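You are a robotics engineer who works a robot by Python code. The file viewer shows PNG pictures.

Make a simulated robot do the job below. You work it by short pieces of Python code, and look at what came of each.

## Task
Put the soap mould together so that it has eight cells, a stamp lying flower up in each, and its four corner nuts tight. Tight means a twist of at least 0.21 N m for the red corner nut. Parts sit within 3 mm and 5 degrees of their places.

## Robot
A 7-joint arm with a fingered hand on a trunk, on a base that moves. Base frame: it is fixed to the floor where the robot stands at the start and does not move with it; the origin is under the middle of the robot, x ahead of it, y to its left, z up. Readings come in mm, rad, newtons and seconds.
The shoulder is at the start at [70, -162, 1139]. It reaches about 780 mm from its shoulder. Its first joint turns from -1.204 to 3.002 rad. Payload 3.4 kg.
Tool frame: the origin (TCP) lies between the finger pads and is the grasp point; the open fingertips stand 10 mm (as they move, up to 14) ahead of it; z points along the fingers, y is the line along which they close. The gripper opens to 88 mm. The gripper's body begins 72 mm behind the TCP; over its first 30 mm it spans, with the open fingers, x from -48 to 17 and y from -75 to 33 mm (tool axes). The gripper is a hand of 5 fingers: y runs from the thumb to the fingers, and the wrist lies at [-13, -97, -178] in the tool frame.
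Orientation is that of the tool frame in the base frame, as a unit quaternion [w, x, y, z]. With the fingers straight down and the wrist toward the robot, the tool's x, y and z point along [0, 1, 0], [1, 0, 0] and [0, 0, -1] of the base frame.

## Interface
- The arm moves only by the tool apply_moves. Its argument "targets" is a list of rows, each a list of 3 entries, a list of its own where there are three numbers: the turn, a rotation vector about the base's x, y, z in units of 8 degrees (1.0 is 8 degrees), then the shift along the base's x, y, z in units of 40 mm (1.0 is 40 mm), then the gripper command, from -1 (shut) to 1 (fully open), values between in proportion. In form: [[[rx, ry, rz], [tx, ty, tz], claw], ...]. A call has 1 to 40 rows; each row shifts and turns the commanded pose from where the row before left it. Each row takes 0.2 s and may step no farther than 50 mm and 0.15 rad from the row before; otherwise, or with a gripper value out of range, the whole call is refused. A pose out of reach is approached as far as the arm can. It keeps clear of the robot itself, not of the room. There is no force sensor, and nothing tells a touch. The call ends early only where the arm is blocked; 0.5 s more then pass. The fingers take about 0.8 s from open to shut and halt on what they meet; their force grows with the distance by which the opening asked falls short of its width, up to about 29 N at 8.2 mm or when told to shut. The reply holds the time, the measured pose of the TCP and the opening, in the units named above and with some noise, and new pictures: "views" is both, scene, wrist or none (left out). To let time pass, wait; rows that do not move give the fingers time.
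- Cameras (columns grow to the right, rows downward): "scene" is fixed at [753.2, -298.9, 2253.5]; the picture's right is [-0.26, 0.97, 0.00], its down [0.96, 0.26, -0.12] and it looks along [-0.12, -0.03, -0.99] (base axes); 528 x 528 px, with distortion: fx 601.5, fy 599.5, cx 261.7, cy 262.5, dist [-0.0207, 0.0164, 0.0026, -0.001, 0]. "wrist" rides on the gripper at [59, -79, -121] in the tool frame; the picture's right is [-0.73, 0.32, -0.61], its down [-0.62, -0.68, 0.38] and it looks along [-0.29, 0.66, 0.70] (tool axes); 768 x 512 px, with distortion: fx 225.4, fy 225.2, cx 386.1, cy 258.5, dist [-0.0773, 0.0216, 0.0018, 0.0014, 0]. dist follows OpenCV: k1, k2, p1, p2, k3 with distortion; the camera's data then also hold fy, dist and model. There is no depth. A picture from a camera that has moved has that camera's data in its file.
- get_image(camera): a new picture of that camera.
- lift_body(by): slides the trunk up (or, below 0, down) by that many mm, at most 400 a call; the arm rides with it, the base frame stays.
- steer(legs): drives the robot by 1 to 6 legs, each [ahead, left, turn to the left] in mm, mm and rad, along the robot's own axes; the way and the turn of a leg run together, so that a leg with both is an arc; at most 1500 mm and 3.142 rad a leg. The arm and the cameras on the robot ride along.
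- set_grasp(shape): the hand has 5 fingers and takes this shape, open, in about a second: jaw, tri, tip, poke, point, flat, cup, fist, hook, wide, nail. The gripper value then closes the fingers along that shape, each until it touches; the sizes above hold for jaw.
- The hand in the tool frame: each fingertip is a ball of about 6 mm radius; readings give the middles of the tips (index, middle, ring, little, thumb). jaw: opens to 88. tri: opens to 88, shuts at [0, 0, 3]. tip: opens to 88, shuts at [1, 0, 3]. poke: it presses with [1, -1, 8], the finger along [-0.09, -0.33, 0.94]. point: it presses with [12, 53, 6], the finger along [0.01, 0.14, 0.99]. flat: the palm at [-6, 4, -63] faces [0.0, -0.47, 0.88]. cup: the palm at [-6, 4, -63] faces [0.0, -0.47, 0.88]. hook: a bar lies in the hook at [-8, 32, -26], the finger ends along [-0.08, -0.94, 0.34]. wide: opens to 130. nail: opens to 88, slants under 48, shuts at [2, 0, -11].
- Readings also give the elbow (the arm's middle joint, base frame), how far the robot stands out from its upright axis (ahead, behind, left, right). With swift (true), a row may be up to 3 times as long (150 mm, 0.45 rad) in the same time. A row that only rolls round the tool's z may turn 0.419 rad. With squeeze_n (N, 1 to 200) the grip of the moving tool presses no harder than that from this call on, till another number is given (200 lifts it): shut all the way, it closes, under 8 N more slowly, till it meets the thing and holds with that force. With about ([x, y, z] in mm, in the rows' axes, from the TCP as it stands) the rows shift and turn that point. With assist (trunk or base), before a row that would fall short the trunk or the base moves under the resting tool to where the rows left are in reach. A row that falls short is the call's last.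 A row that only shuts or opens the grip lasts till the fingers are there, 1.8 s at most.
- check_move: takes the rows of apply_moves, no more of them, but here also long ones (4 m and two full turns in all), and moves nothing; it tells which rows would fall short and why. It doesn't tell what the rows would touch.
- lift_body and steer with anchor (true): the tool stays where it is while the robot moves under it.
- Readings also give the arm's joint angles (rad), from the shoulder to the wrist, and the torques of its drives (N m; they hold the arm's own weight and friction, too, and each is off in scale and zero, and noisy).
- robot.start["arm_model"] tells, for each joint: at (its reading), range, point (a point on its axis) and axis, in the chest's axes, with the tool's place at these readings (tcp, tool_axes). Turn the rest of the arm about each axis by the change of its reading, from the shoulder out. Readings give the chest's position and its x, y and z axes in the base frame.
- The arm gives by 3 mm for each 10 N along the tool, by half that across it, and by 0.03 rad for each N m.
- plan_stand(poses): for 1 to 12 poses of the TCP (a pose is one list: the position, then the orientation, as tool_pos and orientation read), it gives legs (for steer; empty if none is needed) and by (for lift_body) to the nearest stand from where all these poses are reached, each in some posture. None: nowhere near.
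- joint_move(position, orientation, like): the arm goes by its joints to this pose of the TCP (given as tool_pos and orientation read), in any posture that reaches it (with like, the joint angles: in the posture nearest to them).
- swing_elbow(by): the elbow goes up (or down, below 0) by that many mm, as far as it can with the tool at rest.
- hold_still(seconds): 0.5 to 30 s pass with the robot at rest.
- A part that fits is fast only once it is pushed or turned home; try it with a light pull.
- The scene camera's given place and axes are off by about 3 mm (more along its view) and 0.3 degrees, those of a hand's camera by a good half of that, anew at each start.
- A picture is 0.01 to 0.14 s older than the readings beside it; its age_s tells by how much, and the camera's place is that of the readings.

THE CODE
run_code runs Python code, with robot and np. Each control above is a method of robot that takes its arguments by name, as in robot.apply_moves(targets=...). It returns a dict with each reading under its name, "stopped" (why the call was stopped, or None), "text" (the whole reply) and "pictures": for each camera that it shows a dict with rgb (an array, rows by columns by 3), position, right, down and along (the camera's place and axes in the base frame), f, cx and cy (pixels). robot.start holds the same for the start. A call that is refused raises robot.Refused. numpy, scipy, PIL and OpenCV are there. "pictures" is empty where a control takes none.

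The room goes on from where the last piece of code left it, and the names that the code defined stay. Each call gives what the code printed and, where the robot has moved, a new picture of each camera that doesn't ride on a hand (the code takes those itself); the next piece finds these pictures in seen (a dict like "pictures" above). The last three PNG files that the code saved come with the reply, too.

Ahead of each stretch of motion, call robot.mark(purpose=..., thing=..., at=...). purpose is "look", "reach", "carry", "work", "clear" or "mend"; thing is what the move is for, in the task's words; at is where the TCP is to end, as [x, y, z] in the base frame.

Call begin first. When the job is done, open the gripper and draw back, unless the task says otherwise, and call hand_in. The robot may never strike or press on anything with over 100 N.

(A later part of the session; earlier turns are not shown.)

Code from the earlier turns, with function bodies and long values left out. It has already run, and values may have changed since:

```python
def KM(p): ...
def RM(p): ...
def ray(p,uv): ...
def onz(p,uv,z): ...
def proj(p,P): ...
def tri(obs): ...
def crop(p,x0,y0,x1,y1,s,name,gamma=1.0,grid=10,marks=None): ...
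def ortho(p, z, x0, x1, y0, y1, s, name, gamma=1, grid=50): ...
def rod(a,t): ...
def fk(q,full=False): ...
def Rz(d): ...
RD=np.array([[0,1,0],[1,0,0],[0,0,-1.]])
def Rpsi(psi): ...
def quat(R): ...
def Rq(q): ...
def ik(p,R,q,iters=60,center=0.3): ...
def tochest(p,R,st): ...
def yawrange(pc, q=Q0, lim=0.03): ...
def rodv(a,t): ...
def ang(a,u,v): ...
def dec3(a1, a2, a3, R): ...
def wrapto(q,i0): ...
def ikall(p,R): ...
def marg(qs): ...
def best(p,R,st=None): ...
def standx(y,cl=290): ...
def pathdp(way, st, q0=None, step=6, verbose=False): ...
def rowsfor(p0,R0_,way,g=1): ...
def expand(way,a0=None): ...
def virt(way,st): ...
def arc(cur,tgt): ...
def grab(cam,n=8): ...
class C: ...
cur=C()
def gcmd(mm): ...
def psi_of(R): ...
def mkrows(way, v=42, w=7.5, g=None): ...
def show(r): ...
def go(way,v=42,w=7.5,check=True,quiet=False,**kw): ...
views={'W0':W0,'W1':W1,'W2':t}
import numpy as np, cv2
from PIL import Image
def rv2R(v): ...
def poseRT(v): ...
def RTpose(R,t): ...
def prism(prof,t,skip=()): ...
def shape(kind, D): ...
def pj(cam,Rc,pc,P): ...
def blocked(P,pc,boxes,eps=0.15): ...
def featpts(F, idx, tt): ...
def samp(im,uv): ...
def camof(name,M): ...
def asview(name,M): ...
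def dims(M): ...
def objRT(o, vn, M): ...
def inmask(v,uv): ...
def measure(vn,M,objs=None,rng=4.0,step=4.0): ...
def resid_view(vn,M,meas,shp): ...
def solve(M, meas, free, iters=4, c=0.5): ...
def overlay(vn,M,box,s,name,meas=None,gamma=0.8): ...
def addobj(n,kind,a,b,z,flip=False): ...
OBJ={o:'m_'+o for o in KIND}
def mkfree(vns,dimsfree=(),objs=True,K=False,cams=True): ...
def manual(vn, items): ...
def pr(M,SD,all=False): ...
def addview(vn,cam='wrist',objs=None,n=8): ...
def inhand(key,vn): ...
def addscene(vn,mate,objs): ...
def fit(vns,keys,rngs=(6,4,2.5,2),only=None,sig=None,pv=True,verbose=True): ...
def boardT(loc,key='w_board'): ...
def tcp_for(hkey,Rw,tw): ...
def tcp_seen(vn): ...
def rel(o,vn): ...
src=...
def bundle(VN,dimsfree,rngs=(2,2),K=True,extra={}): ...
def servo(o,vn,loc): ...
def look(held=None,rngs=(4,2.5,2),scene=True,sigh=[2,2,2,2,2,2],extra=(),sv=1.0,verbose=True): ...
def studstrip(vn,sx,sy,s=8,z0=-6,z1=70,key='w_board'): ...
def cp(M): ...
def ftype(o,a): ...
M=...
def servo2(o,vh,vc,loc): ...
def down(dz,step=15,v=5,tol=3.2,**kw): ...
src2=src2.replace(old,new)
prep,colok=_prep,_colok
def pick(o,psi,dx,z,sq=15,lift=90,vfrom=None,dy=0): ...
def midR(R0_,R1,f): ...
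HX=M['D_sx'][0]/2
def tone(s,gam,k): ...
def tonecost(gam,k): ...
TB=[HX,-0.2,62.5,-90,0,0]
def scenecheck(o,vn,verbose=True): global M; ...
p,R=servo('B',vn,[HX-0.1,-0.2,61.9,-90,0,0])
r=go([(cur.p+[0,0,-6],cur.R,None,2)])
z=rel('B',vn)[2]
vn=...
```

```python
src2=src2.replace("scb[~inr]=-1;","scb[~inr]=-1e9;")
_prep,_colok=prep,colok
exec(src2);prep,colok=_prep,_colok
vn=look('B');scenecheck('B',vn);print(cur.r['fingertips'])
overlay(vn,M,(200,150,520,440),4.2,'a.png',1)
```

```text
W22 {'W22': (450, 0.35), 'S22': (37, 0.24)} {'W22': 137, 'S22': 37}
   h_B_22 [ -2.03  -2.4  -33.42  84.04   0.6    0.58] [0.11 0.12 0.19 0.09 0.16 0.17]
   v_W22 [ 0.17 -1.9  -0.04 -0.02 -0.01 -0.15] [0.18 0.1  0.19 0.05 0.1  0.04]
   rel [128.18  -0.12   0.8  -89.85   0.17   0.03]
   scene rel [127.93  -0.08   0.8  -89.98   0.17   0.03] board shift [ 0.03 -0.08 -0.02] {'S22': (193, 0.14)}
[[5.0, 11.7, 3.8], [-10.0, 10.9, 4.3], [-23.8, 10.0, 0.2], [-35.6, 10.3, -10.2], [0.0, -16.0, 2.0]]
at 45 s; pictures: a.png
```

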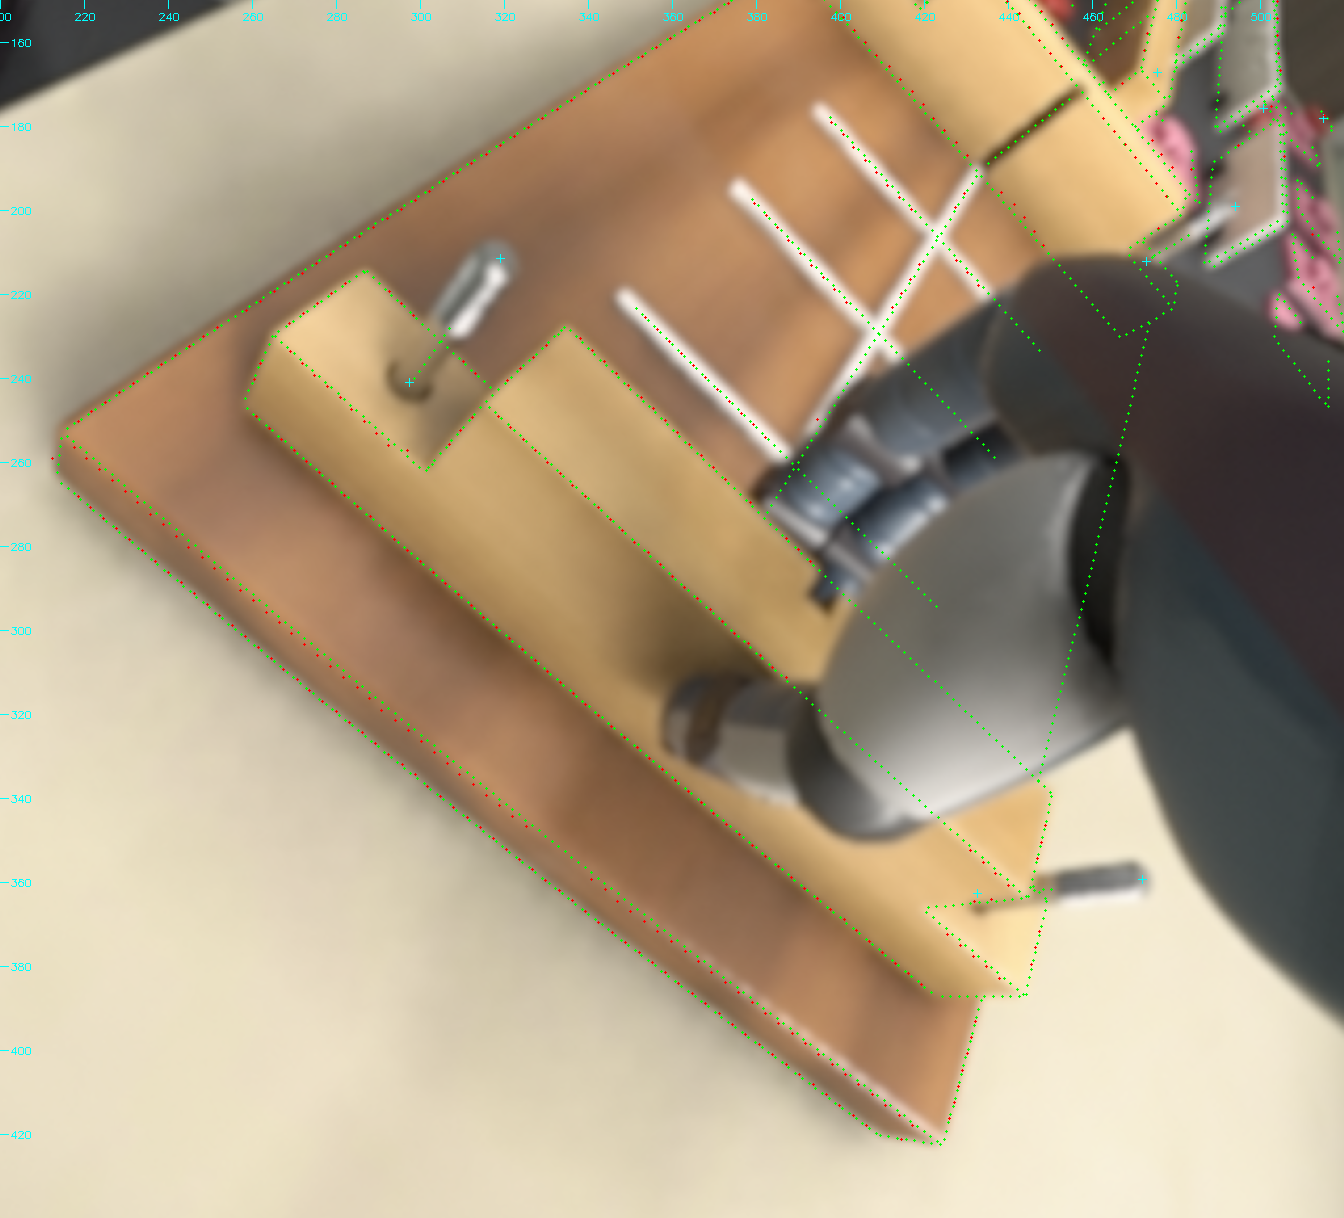

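```python
M['b_B']=rel('B',vn);M['b_B'][[2,4,5]]=0
robot.mark(purpose='clear',thing='second short wall of the soap mould',at=[564,-745,945])
r=go([(cur.p+[0,0,1],cur.R,gcmd(40))]+[(cur.p+[0,0,1],cur.R)]*2+[(cur.p+[0,0,70],cur.R,None,20)])
OBJ['B']='b_B'
vB=look(None,extra=[('B',[2,2,0,2,0,0]),('board',[2,2,0,1,0,0])])
robot.mark(purpose='reach',thing='stamp',at=[557,-332,842])
r=go([([560,-600,975],70)],v=38)
r=robot.set_grasp(shape='tip');cur.r=r;cur.g=1.0;print(r['text'])
vn=look(None,extra=[('A',[1,1,0,1,0,0]),('board',[2,2,0,1,0,0])])
crop(views[vn],250,180,520,420,5,'a.png',0.6)
crop(views['S'+vn[1:]],60,150,240,300,7,'b.png',0.6)
```

```text
t 47.4 pos [562.6, -747.0, 942.8] d [-1.8 -1.9  2. ] psi 85.9 dR [ 0.   0.3 -0.1] gap 40.0 stopped None
   q [1.208, 1.948, -1.667, 1.323, 2.477, -1.375, -1.936] tq [-0.57, 5.13, 3.72, -1.98, 0.58, -0.12, -0.02]
W23 {'W23': (384, 0.31), 'S23': (202, 0.14)} {'W23': 0, 'S23': 0}
   v_W23 [-0.57 -0.87  0.41 -0.06  0.05  0.02] [0.3  0.17 0.26 0.06 0.11 0.05]
   b_B [127.84  -0.18   0.   -90.     0.     0.  ] [0.11 0.23 0.   0.1  0.   0.  ]
   w_board2 [ 586.54 -625.1   839.89 -100.35    0.      0.  ] [0.09 0.09 0.   0.05 0.   0.  ]
t 48.7 pos [556.9, -600.4, 976.1] d [-3.1 -0.4  1.1] psi 69.9 dR [ 0.1  0.1 -0.1] gap 40.0 stopped None
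   q [1.075, 2.115, -1.447, 2.053, 2.313, -0.841, -1.21] tq [-0.72, 6.51, 3.99, -1.39, 0.52, 0.19, -0.04]
time: 49.6
tool_pos: [556.8, -600.3, 976.1]
orientation: [-0.002, 0.175, 0.985, 0.001]
finger_gap: 84.4
shape: tip
fingertips: [[0.2, 47.7, 3.0], [-8.0, -3.7, -38.1], [-20.7, -5.8, -43.7], [-30.9, -7.2, -48.0], [0.0, -49.6, 1.0]]
joint angles: [1.077, 2.115, -1.449, 2.051, 2.314, -0.843, -1.211]
joint torques: [-1.14, 5.97, 4.23, -1.21, 0.42, 0.25, 0.01]
elbow: [297.4, -753.7, 1252.9]
trunk travel left (down, up): [-669.0, 271.0]
robot x, y, heading: [154.4, -334.5, 0.433]
stands out: [302.0, 261.0, 261.0, 547.0]
chest position: [156.3, -338.0, 1183.0]
chest axes: [[0.9076, 0.4198, 0.0006], [-0.4198, 0.9076, 0.0025], [0.0005, -0.0025, 1.0]]
W24 {'W24': (336, 0.22), 'S24': (204, 0.12)} {'W24': 0, 'S24': 0}
   v_W24 [ 0.77 -0.91  0.12 -0.03 -0.15  0.07] [0.3  0.24 0.26 0.05 0.08 0.04]
   b_A [-128.74    0.26    0.     89.99    0.      0.  ] [0.15 0.29 0.   0.15 0.   0.  ]
   w_board2 [ 586.5  -625.07  839.89 -100.27    0.      0.  ] [0.1  0.12 0.   0.06 0.   0.  ]
at 50 s; pictures: scene, a.png, b.png
```

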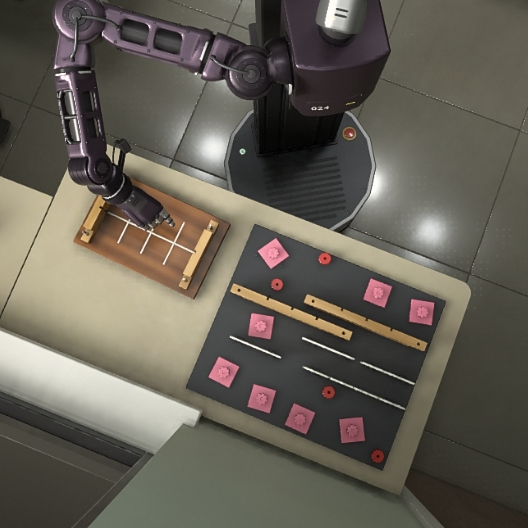

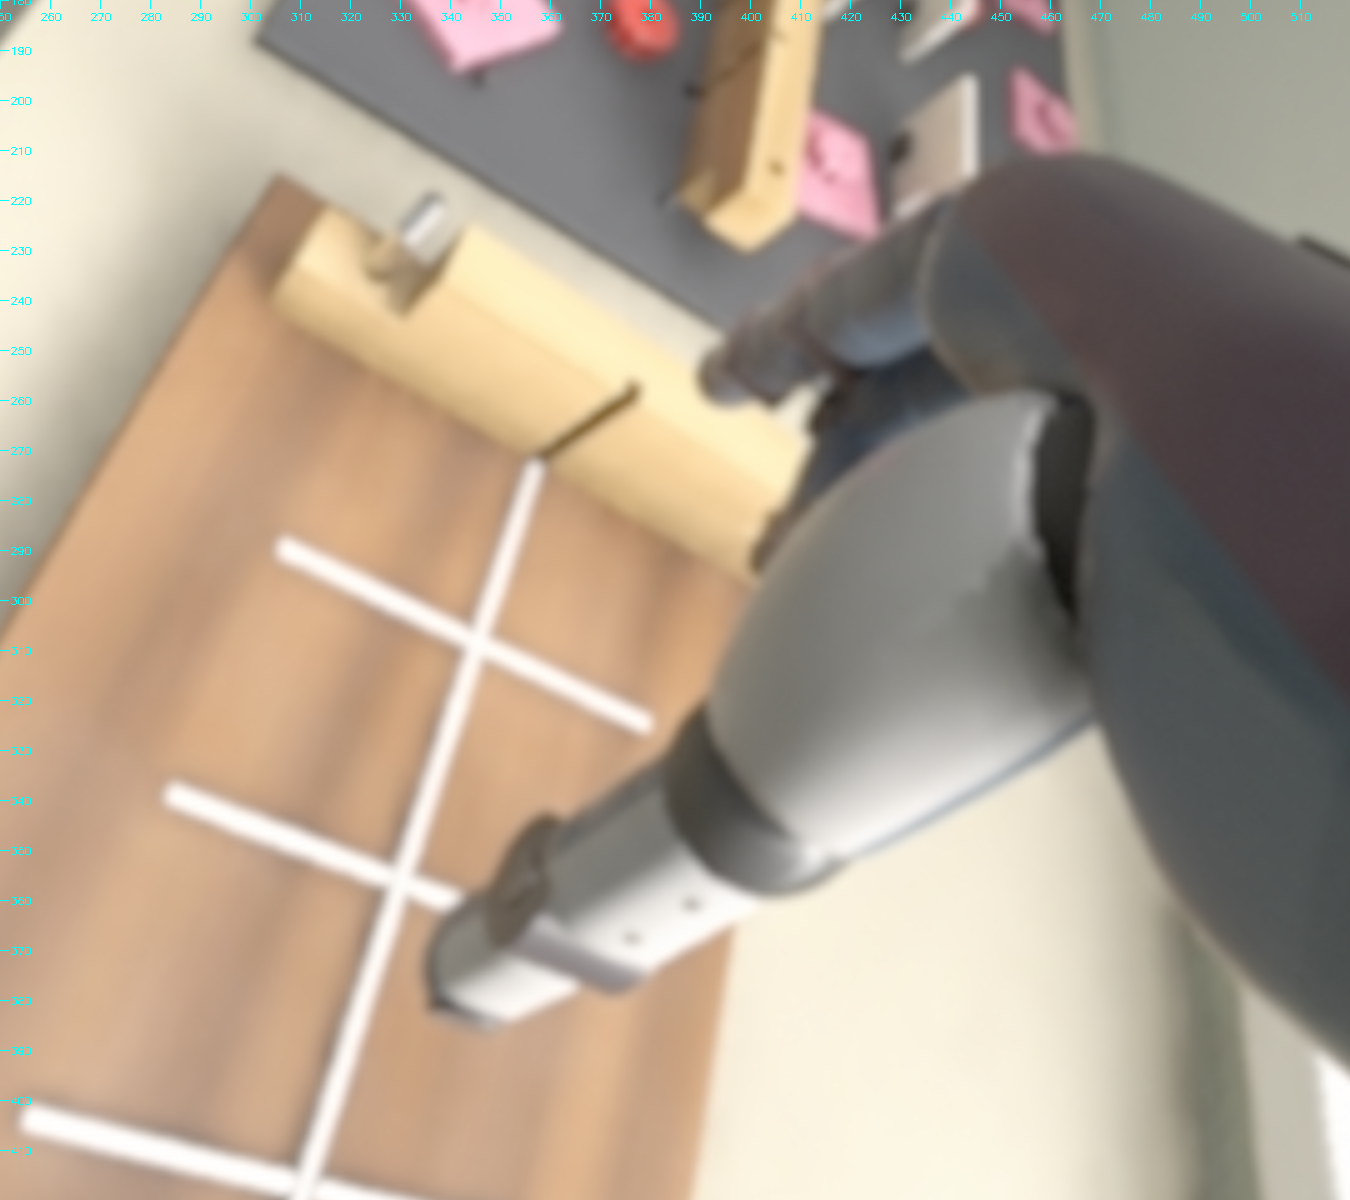

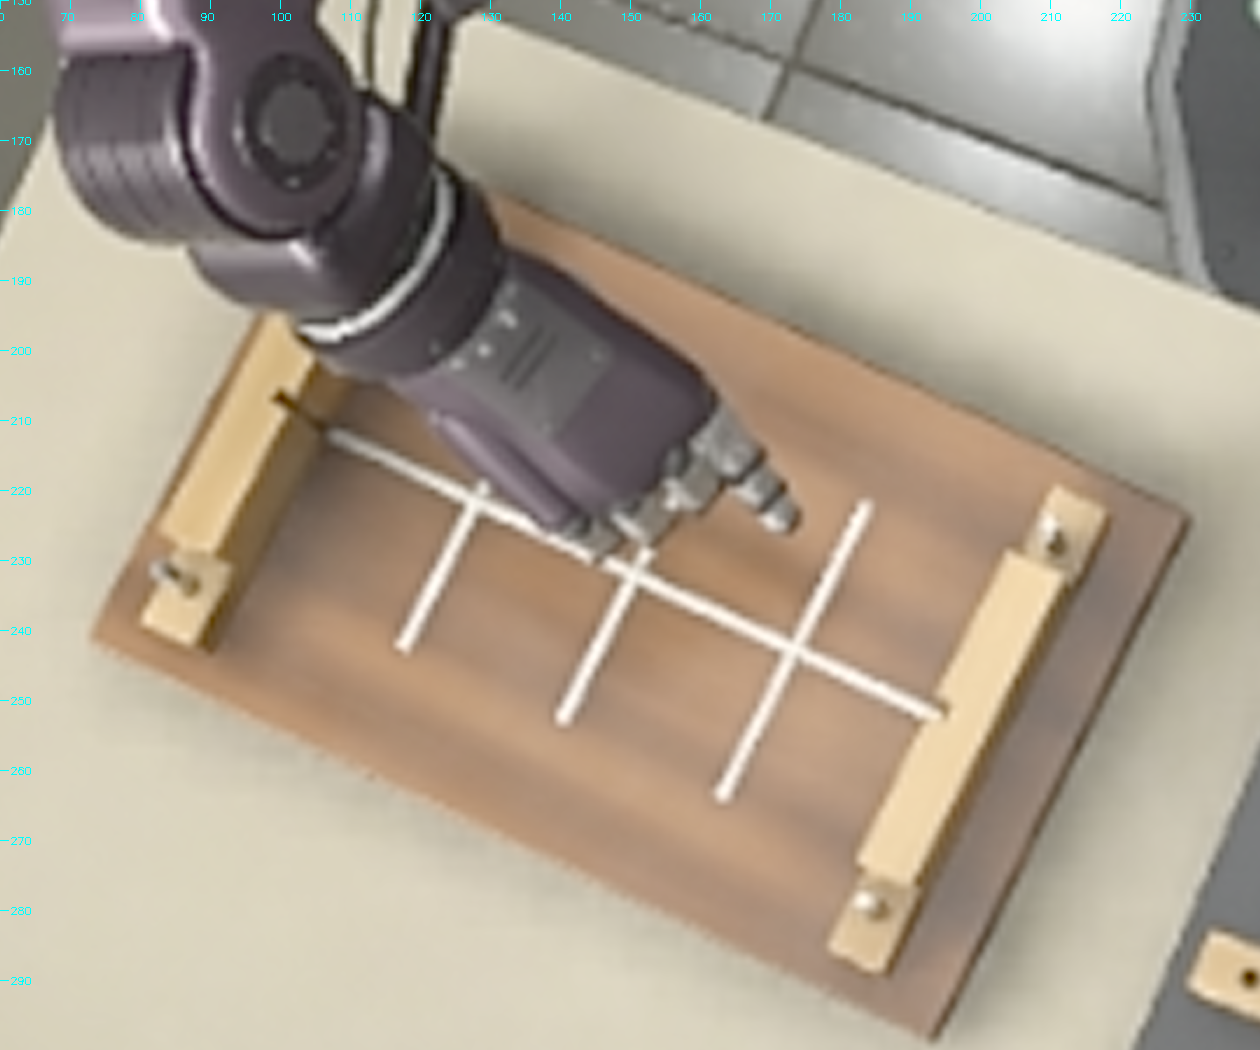

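```python
def stampview(vn,o,z,s=6,half=32):
    q=asview(vn,M);R,t=objRT(o,vn,M)
    a=np.arange(-half,half,1/s);X,Y=np.meshgrid(a,-a)
    uv=proj(q,np.c_[X.ravel(),Y.ravel(),np.full(X.size,z)]@R.T+t).astype(np.float32).reshape(X.shape+(2,))
    o_=cv2.remap(q['rgb'].astype(np.float32),uv[...,0],uv[...,1],cv2.INTER_CUBIC)
    o_=np.clip((o_-40)*1.25,0,255).astype(np.uint8).copy();c=half*s
    for rr in(10,13.5): 
        for th in np.radians(np.arange(0,360,7.5)): cv2.circle(o_,(int(c+rr*s*np.cos(th)),int(c+rr*s*np.sin(th))),1,(0,160,0),-1)
    cv2.drawMarker(o_,(c,c),(0,160,0),cv2.MARKER_CROSS,9,1);cv2.putText(o_,'%s %s z%.0f'%(vn,o,z),(2,14),0,0.5,(0,255,255),1)
    return o_
Image.fromarray(np.vstack([np.hstack([stampview(v,o,z,8,24) for z in(5.8,12,14,16)]) for v,o in(('W4','S2'),('W15','S8'),('W15','S4'))])).save('a.png')
```

```text
at 50 s; pictures: a.png
```

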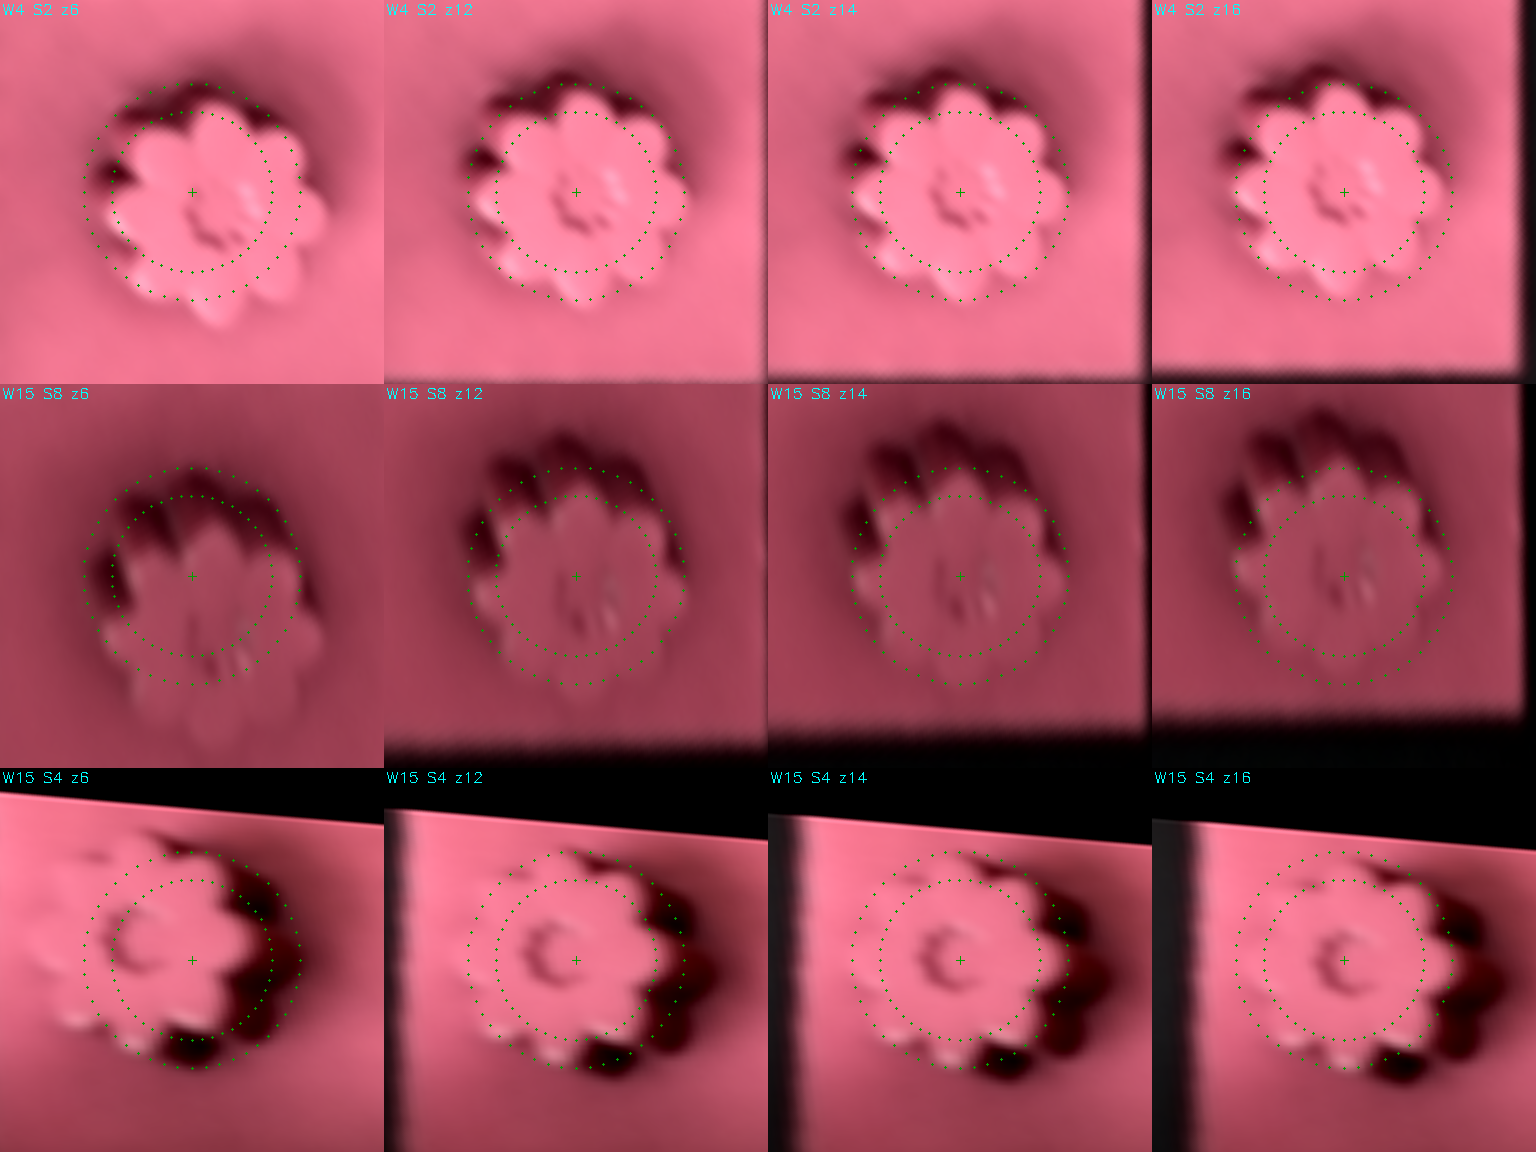

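```python
M['D_hf'][0]=14.3
def chk(way):
    w=[]
    for p,a in expand([(cur.p,psi_of(cur.R))]+way)[1:]: w.append((p,Rpsi(a)))
    return robot.check_move(targets=rowsfor(cur.p,cur.R,w))['text'].split('\n')[0]
def cell(i,j): return boardT([i,j,0,0,0,0],OBJ['board'])[1]
def sway(o,psi,i,j,psi2):
    a=M['m_'+o][:2];b=cell(i,j)[:2]
    return [([*a,930],psi),([*a,843],psi),([*a,930],psi),([*b,930],psi2),([*b,854],psi2),([*b,930],psi2)]
plan=[('S1',73.3,90,30,12.2),('S5',10.6,90,-30,12.2),('S6',21.1,30,30,12.2),('S4',28.7,30,-30,12.2),('S2',16,-90,30,12.2),('S3',28.5,-90,-30,12.2)]
print(chk(sum([sway(*p) for p in plan[:3]],[])))
print(chk(sum([sway(*p) for p in plan[3:]],[])))
for p in plan: print(p,chk(sway(*p)))
```

```text
every row is in reach
would fall short: row 7, 8, 9, 10, 16, 17, 18 (row 7: joint 4 at its end (1 is at the shoulder); short by 483.0 mm and 0.052 rad; another posture of the arm reaches the last pose; with assist the robot looks for a place from which the rows are in reach)
('S1', 73.3, 90, 30, 12.2) every row is in reach
('S5', 10.6, 90, -30, 12.2) every row is in reach
('S6', 21.1, 30, 30, 12.2) every row is in reach
('S4', 28.7, 30, -30, 12.2) every row is in reach
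('S2', 16, -90, 30, 12.2) would fall short: row 1 (row 1: joint 4 at its end (1 is at the shoulder); short by 326.0 mm and 0.576 rad; another posture of the arm reaches the last pose; with assist the robot looks for a place from which the rows are in reach)
('S3', 28.5, -90, -30, 12.2) would fall short: row 4, 5, 6 (row 4: joint 4 at its end (1 is at the shoulder); short by 207.0 mm and 0.087 rad; another posture of the arm reaches the last pose; with assist the robot looks for a place from which the rows are in reach)
at 50 s; pictures: scene
```

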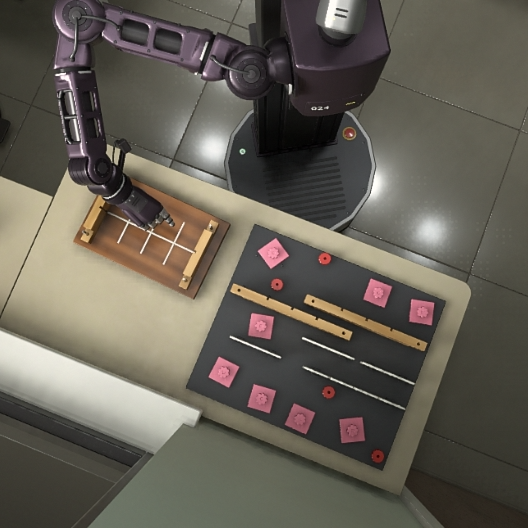

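```python
a=M['m_S1'];psi=a[3]+22.5-90
r=go([([560,-420,965],72,gcmd(50)),([a[0],a[1]-6,915],psi,gcmd(38)),([a[0]+0.5,a[1]+0.5,866],psi,None,25)],v=38)
print(r['fingertips'])
vn=look(None,extra=[('S1',[2,2,0,2,0,0])],scene=False)
ps,Rs=tcp_seen(vn);print(ps-[*M['m_S1'][:2],0],psi_of(Rs))
overlay(vn,M,(240,200,500,440),5,'a.png',1)
```

```text
t 52.2 pos [556.5, -332.1, 866.7] d [-2.5 -0.6  0.7] psi 73.3 dR [-0.1  0.1 -0.1] gap 37.3 stopped None
   q [0.593, 1.25, -1.051, 2.293, 0.96, -0.806, 0.209] tq [5.14, 7.47, 3.99, 1.57, -0.02, 0.56, 0.06]
[[0.6, 23.4, 3.2], [-8.0, -2.6, -40.6], [-21.8, -5.7, -46.7], [-30.8, -7.2, -51.9], [0.0, -26.2, 2.8]]
W25 {'W25': (192, 0.18)} {'W25': 0}
   v_W25 [ 0.24  0.56 -0.84 -0.06 -0.03  0.06] [0.31 0.27 0.23 0.06 0.09 0.09]
   m_S1 [ 558.49 -331.85    0.    141.06    0.      0.  ] [0.31 0.26 0.   0.39 0.   0.  ]
[ -2.12948695  -0.43743586 866.33615768] 73.31430594118946
at 52 s; pictures: scene, a.png
```

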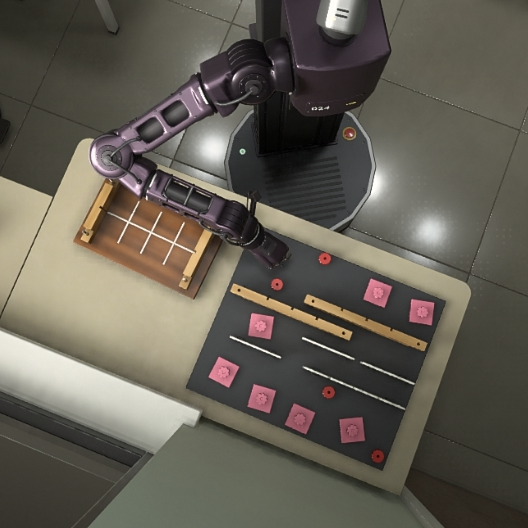

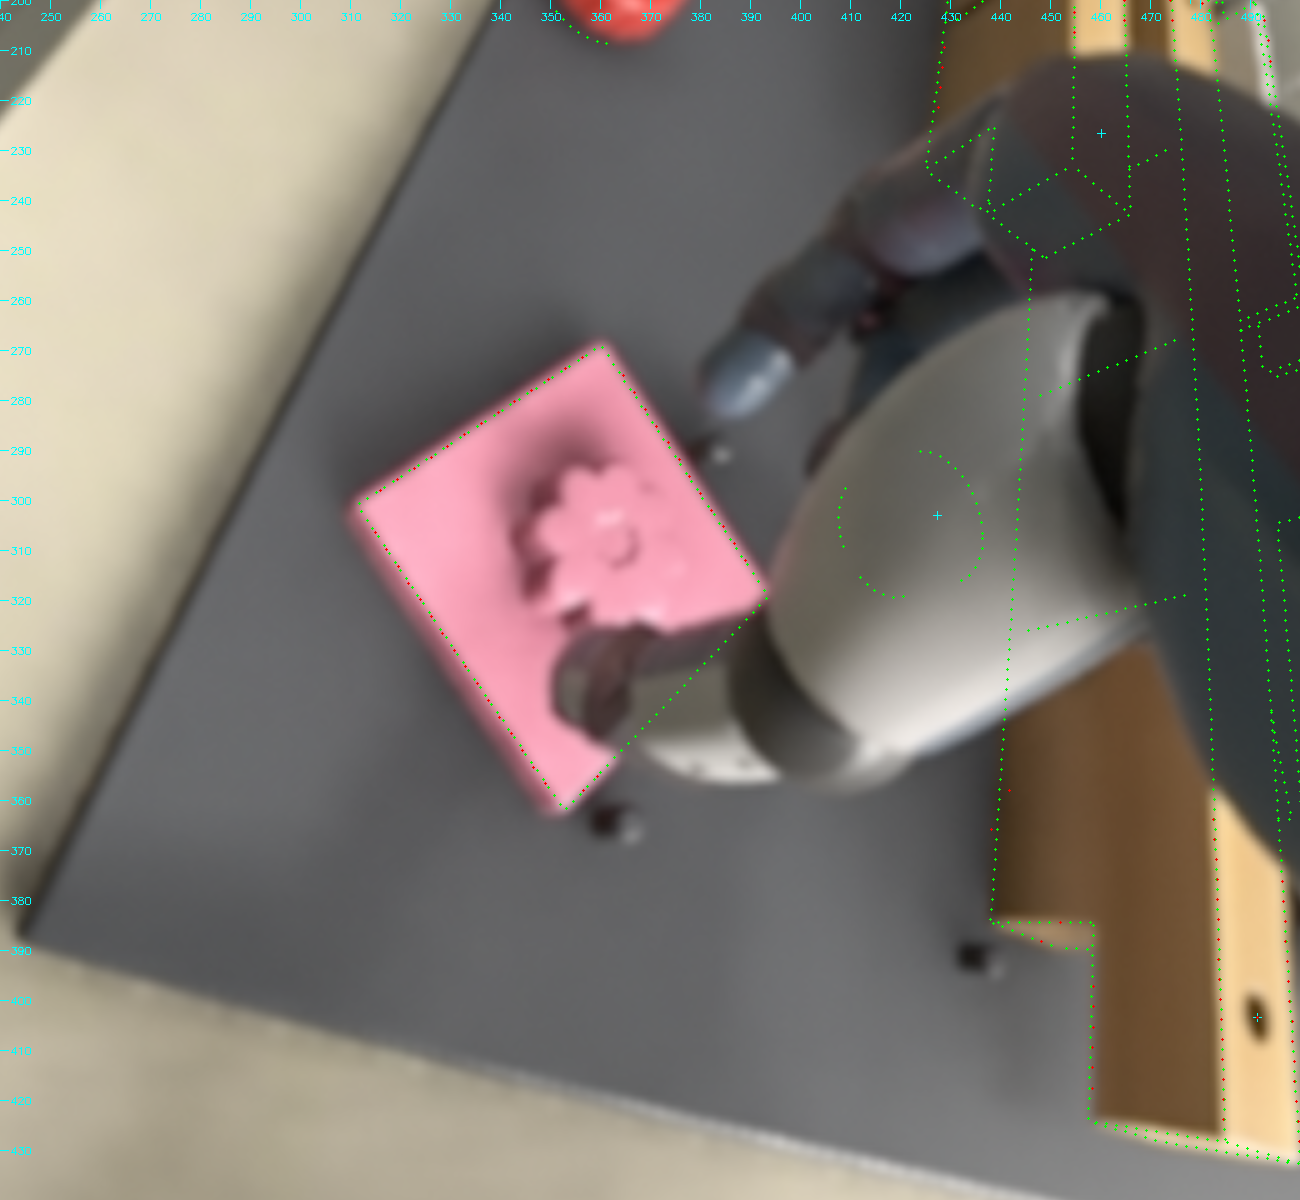

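```python
def pickstamp(o,vn,psi,z=843.3,sq=8):
    a=M[OBJ[o]];R=Rpsi(psi);p=np.array([a[0],a[1],z])+R[:,1]*1.2-R[:,0]*0.3
    ps,Rs=tcp_seen(vn);pc,Rc=views[vn]['cmd'];off=pc-ps;Rk=R@Rs.T@Rc
    go([(p+off+[0,0,8],Rk,None,16),(p+off,Rk,None,8)])
    go([(cur.p,cur.R,-1)],squeeze_n=sq);print(cur.r['fingertips'])
    Rw,tw=poseRT(a+np.array([0,0,M['D_zm'][0],0,0,0]));Rh=R@RD
    M['h_'+o]=RTpose(Rh.T@Rw,Rh.T@(tw-p));M['h_'+o][3]=(M['h_'+o][3]+45)%90-45;OBJ[o]='h_'+o;print(M['h_'+o].round(1))
pickstamp('S1',vn,M['m_S1'][3]+22.5-90)
robot.mark(purpose='carry',thing='stamp',at=[600,-719,854])
r=go([(cur.p+[0,0,8],cur.R,None,8),(cur.p+[0,0,30],cur.R,None,22)]);print(r['fingertips'])
vn=look('S1',rngs=(6,4,2.5,2),sigh=[3,3,3,5,5,5],scene=False)
overlay(vn,M,(270,220,470,400),6,'a.png',1)
```

```text
t 53.1 pos [559.1, -331.6, 845.0] d [-2.6 -1.6  2. ] psi 73.8 dR [-0.  -0.1  0.1] gap 37.3 stopped None
   q [0.557, 1.222, -1.07, 2.239, 0.915, -0.761, 0.182] tq [4.2, 7.09, 2.61, 1.28, 0.15, 0.18, 0.04]
t 53.9 pos [559.0, -331.9, 845.5] d [-2.7 -1.9  2.5] psi 73.8 dR [-0.1 -0.   0.1] gap 23.3 stopped None
   q [0.559, 1.22, -1.07, 2.239, 0.918, -0.764, 0.18] tq [4.56, 6.17, 2.58, 0.7, -0.04, 0.29, 0.0]
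[[-0.9, 18.6, 4.3], [-8.0, -2.6, -40.6], [-21.8, -5.7, -46.7], [-30.8, -7.2, -51.9], [-0.3, -21.0, 3.0]]
[ -1.2   0.3 -14.9 -22.5   0.    0. ]
t 54.8 pos [560.4, -331.2, 875.4] d [-1.3 -1.2  2.4] psi 73.6 dR [ 0.1 -0.1 -0.1] gap 21.0 stopped None
   q [0.609, 1.257, -1.037, 2.304, 0.984, -0.82, 0.195] tq [5.79, 7.13, 4.01, 1.37, 0.06, 0.59, 0.01]
[[-0.5, 16.1, 2.8], [-8.1, -2.8, -44.4], [-20.3, -5.8, -50.2], [-29.8, -7.1, -54.2], [0.0, -18.3, 2.2]]
W26 {'W26': (204, 0.17)} {'W26': 42}
   h_S1_26 [ -1.32   1.2  -16.2  -22.66  -0.51  -1.05] [0.38 0.29 0.63 0.59 1.4  0.65]
   v_W26 [-0.08  0.61 -0.27  0.07 -0.   -0.04] [0.31 0.26 0.25 0.06 0.09 0.08]
   rel [-282.71  -81.25   18.85  151.27   -0.75   -1.22]
at 55 s; pictures: scene, a.png
```

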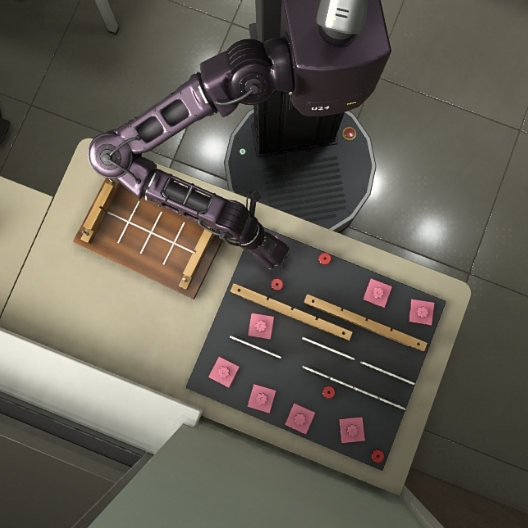

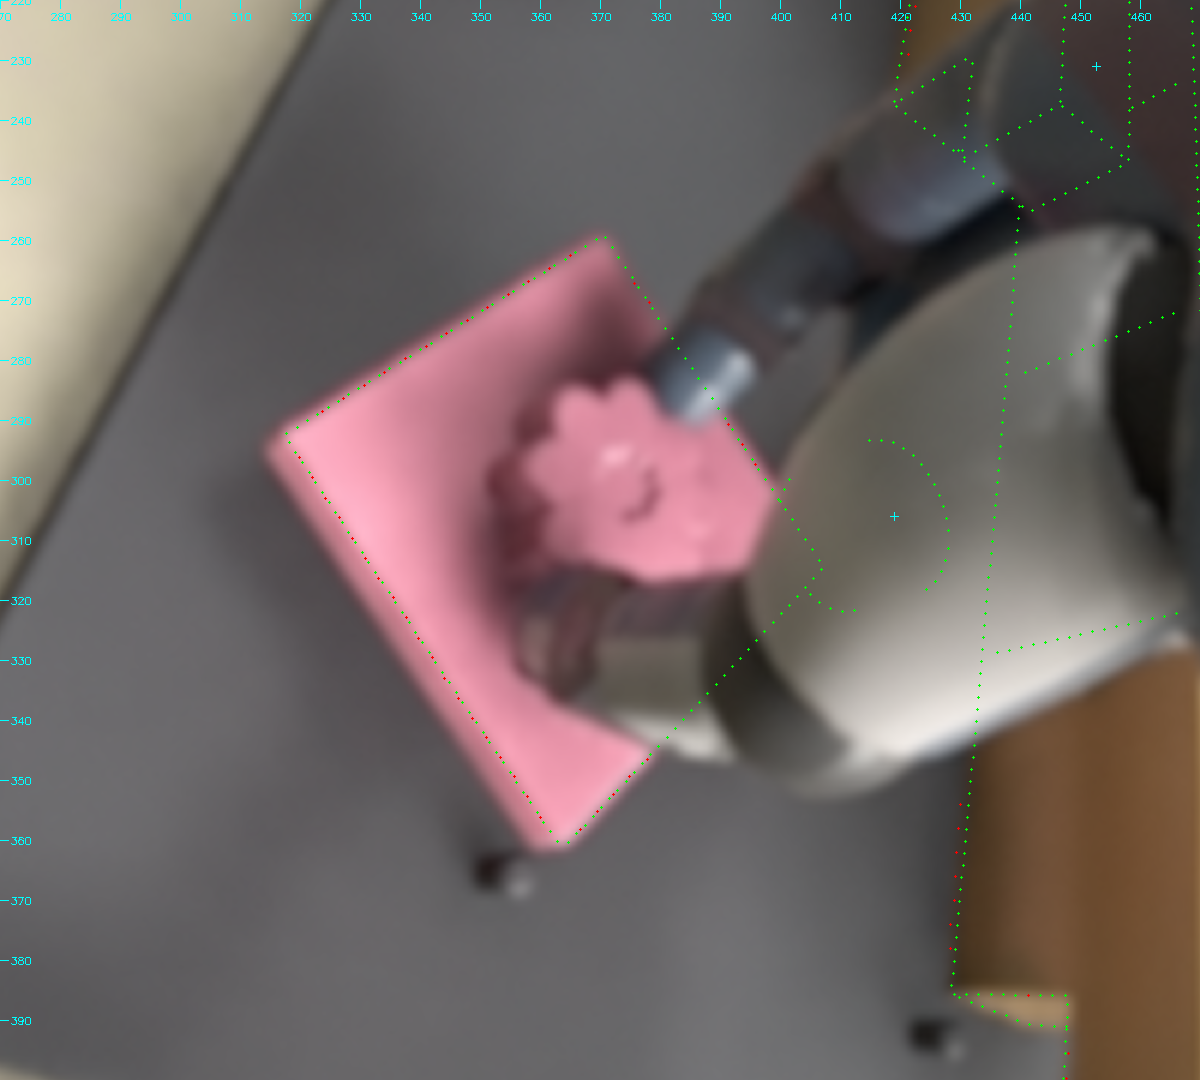

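```python
src=src.replace("('e',(-a,a,h),(-a,-a,h),0)]","('e',(-a,a,h),(-a,-a,h),0)]+[('e',(-a,-a,z0),(a,-a,z0),0),('e',(a,-a,z0),(a,a,z0),0),('e',(a,a,z0),(-a,a,z0),0),('e',(-a,a,z0),(-a,-a,z0),0)]").replace("a=D['a']/2;h=D['ha'];r=D['rf']","a=D['a']/2;h=D['ha'];r=D['rf'];z0=0.6")
exec(src)
src2=src2.replace("        vis=~blocked(P,pc,boxes)\n","        vis=~blocked(P,pc,boxes)\n        if sc and KIND[o]=='stamp': vis&=idx<4\n").replace("T.query_ball_point(uv[j],sep+","T.query_ball_point(uv[j],(sep if k!='stamp' else 2.6)+")
_prep,_colok=prep,colok
exec(src2);prep,colok=_prep,_colok
fit([vn],[OBJ['S1']],rngs=(2.5,2),sig={OBJ['S1']:[2,2,2,3,1.5,1.5]})
def cellpose(o,i,j,z,psi2,dx=0,dy=0):
    by=M[OBJ['board']][3];h=M[OBJ[o]]
    yaw=round((psi2+h[3]-by)/90)*90
    return [i*M['D_pitch'][0]/60+dx,j*M['D_pitch'][0]/60+dy,z,yaw,0,0]
def level(hk):
    return hk
loc=cellpose('S1',90,30,11,12.2,dx=-4)
p,R=tcp_for(OBJ['S1'],*boardT(loc,OBJ['board']));print(loc,p,psi_of(R))
r=go([([570,-345,930],70),([625,-470,945],45),(p+[5,20,65],R),(p+[0,3,30],R,None,22),(p,R,None,15)],v=38)
if r:
    vn=look('S1',sigh=[1.5,1.5,1.5,2,1.5,1.5]);scenecheck('S1',vn)
    overlay(vn,M,(230,190,490,430),5,'a.png',1);overlay('S'+vn[1:],M,(60,160,180,280),8,'b.png',1)
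```

```text
{'W26': (235, 0.16)}
   h_S1_26 [ -1.2    1.14 -16.33 -22.65  -0.58  -1.11] [0.31 0.24 0.55 0.45 0.96 0.54]
   v_W26 [-0.12  0.59 -0.26  0.07 -0.01 -0.04] [0.29 0.24 0.22 0.05 0.08 0.07]
    W26 {'S1': 62}
[np.float64(86.26552330169287), np.float64(30.088507767230958), 11, 90, 0, 0] [ 602.43369422 -716.39135025  867.17475633] 12.39169275976017
t 58.6 pos [600.2, -718.6, 868.6] d [-2.2 -2.2  1.4] psi 12.4 dR [ 0. -0.  0.] gap 18.2 stopped None
   q [0.979, 2.012, -1.806, 1.82, 1.932, -0.138, -0.3] tq [-1.57, 7.58, 3.88, -1.36, 0.02, 0.6, 0.06]
W27 {'W27': (572, 0.44), 'S27': (11, 0.08)} {'W27': 47, 'S27': 11}
   h_S1_27 [ -1.18   1.15 -16.33 -23.46  -0.47  -0.57] [0.39 0.23 0.61 0.53 0.99 0.63]
   v_W27 [ 0.24 -1.35  1.06  0.02 -0.1   0.15] [0.06 0.08 0.1  0.04 0.04 0.03]
   rel [90.19 29.4  13.24 89.49  0.06  0.48]
   scene rel [90.23 29.26 13.24 89.44  0.06  0.48] board shift [0.18 0.03 0.05] {'S27': (153, 0.11)}
at 59 s; pictures: scene, a.png, b.png
```

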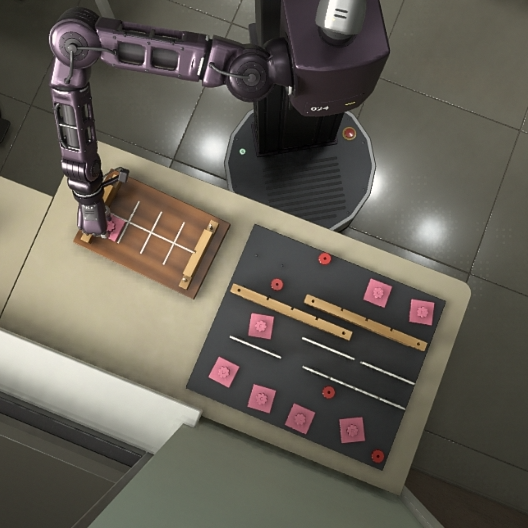

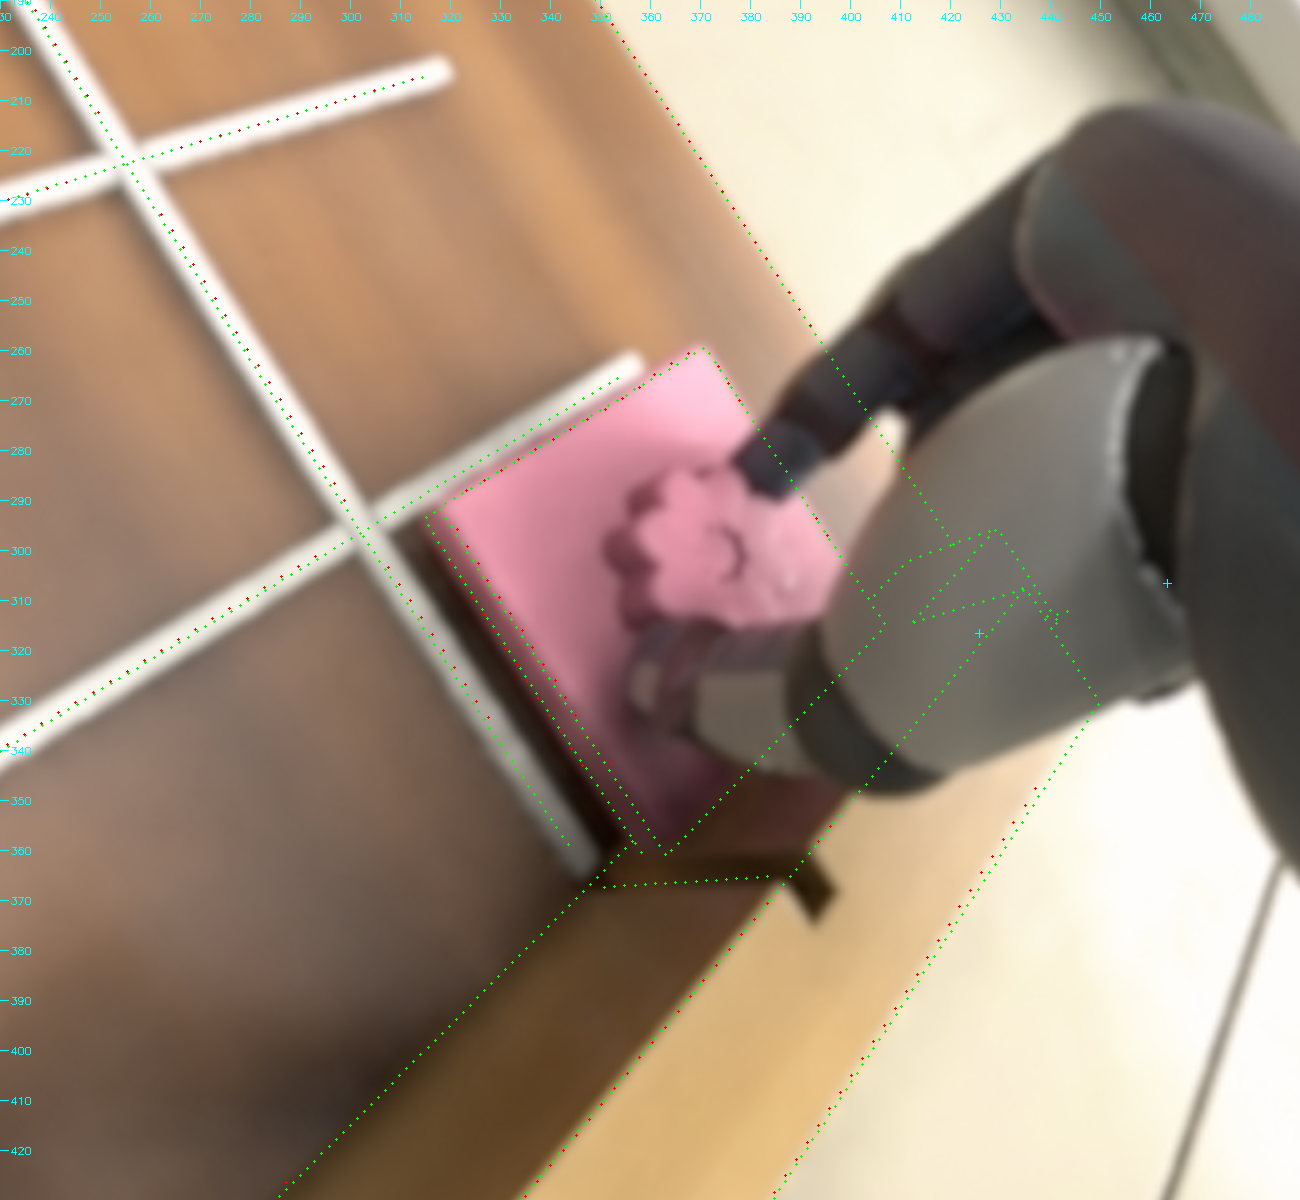

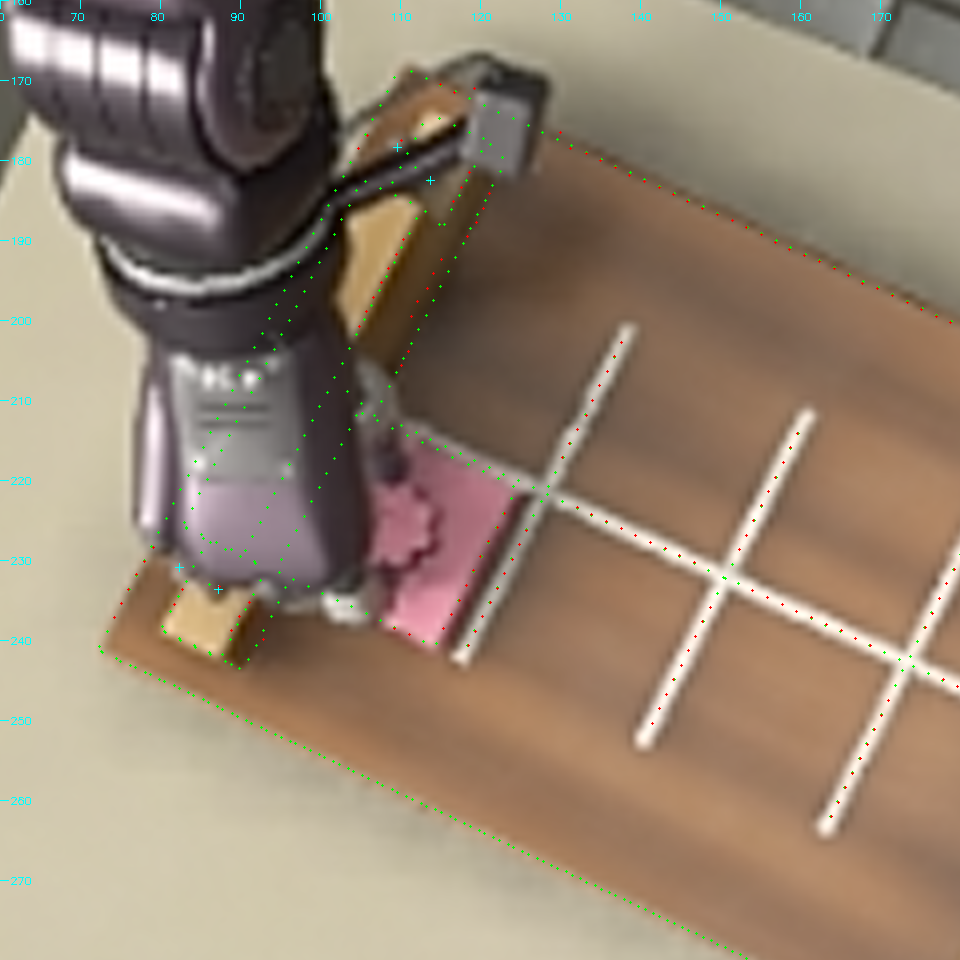

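```python
def setdown(o,vn,loc,g=36,lift=45):
    key=views[vn]['objs'][o];r0=rel(o,vn);Rb,tb=poseRT(M[OBJ['board']])
    d=Rb@(np.array(loc[:3])-r0[:3]);R=Rz(loc[3]-r0[3])@cur.R;p=cur.p+d
    go([(p+[0,0,4.5],R,None,8),(p+[0,0,-0.3],R,None,2.5)])
    v2=look(o,sigh=[1.5,1.5,1.5,2,1.5,1.5]);r1=rel(o,v2)
    return v2,r1
loc=cellpose('S1',90,30,0,12.2,dy=-0.3)
vn,r1=setdown('S1',vn,loc);print(cur.r['fingertips'])
overlay(vn,M,(230,190,490,430),5,'a.png',1)
```

```text
t 59.9 pos [602.1, -717.9, 856.7] d [-0.7 -1.4  3.1] psi 12.5 dR [-0.1 -0.3 -0.4] gap 20.0 stopped None
   q [1.005, 1.983, -1.855, 1.798, 1.937, -0.11, -0.314] tq [-1.66, 7.11, 1.58, -1.02, 0.05, 0.06, -0.09]
W28 {'W28': (543, 0.4), 'S28': (2, 0.39)} {'W28': 45, 'S28': 2}
   h_S1_28 [ -0.65   0.99 -16.55 -23.35  -0.11  -1.39] [0.53 0.25 0.81 0.52 1.06 0.68]
   v_W28 [-0.57 -1.35  1.91 -0.22 -0.23  0.01] [0.05 0.07 0.08 0.04 0.04 0.03]
   rel [89.8  29.47  1.05 89.34  0.25 -0.71]
[[0.6, 15.4, 2.9], [-7.7, -2.8, -46.5], [-21.6, -5.1, -51.9], [-30.7, -5.5, -56.7], [0.0, -18.3, 2.2]]
at 60 s; pictures: scene, a.png
```

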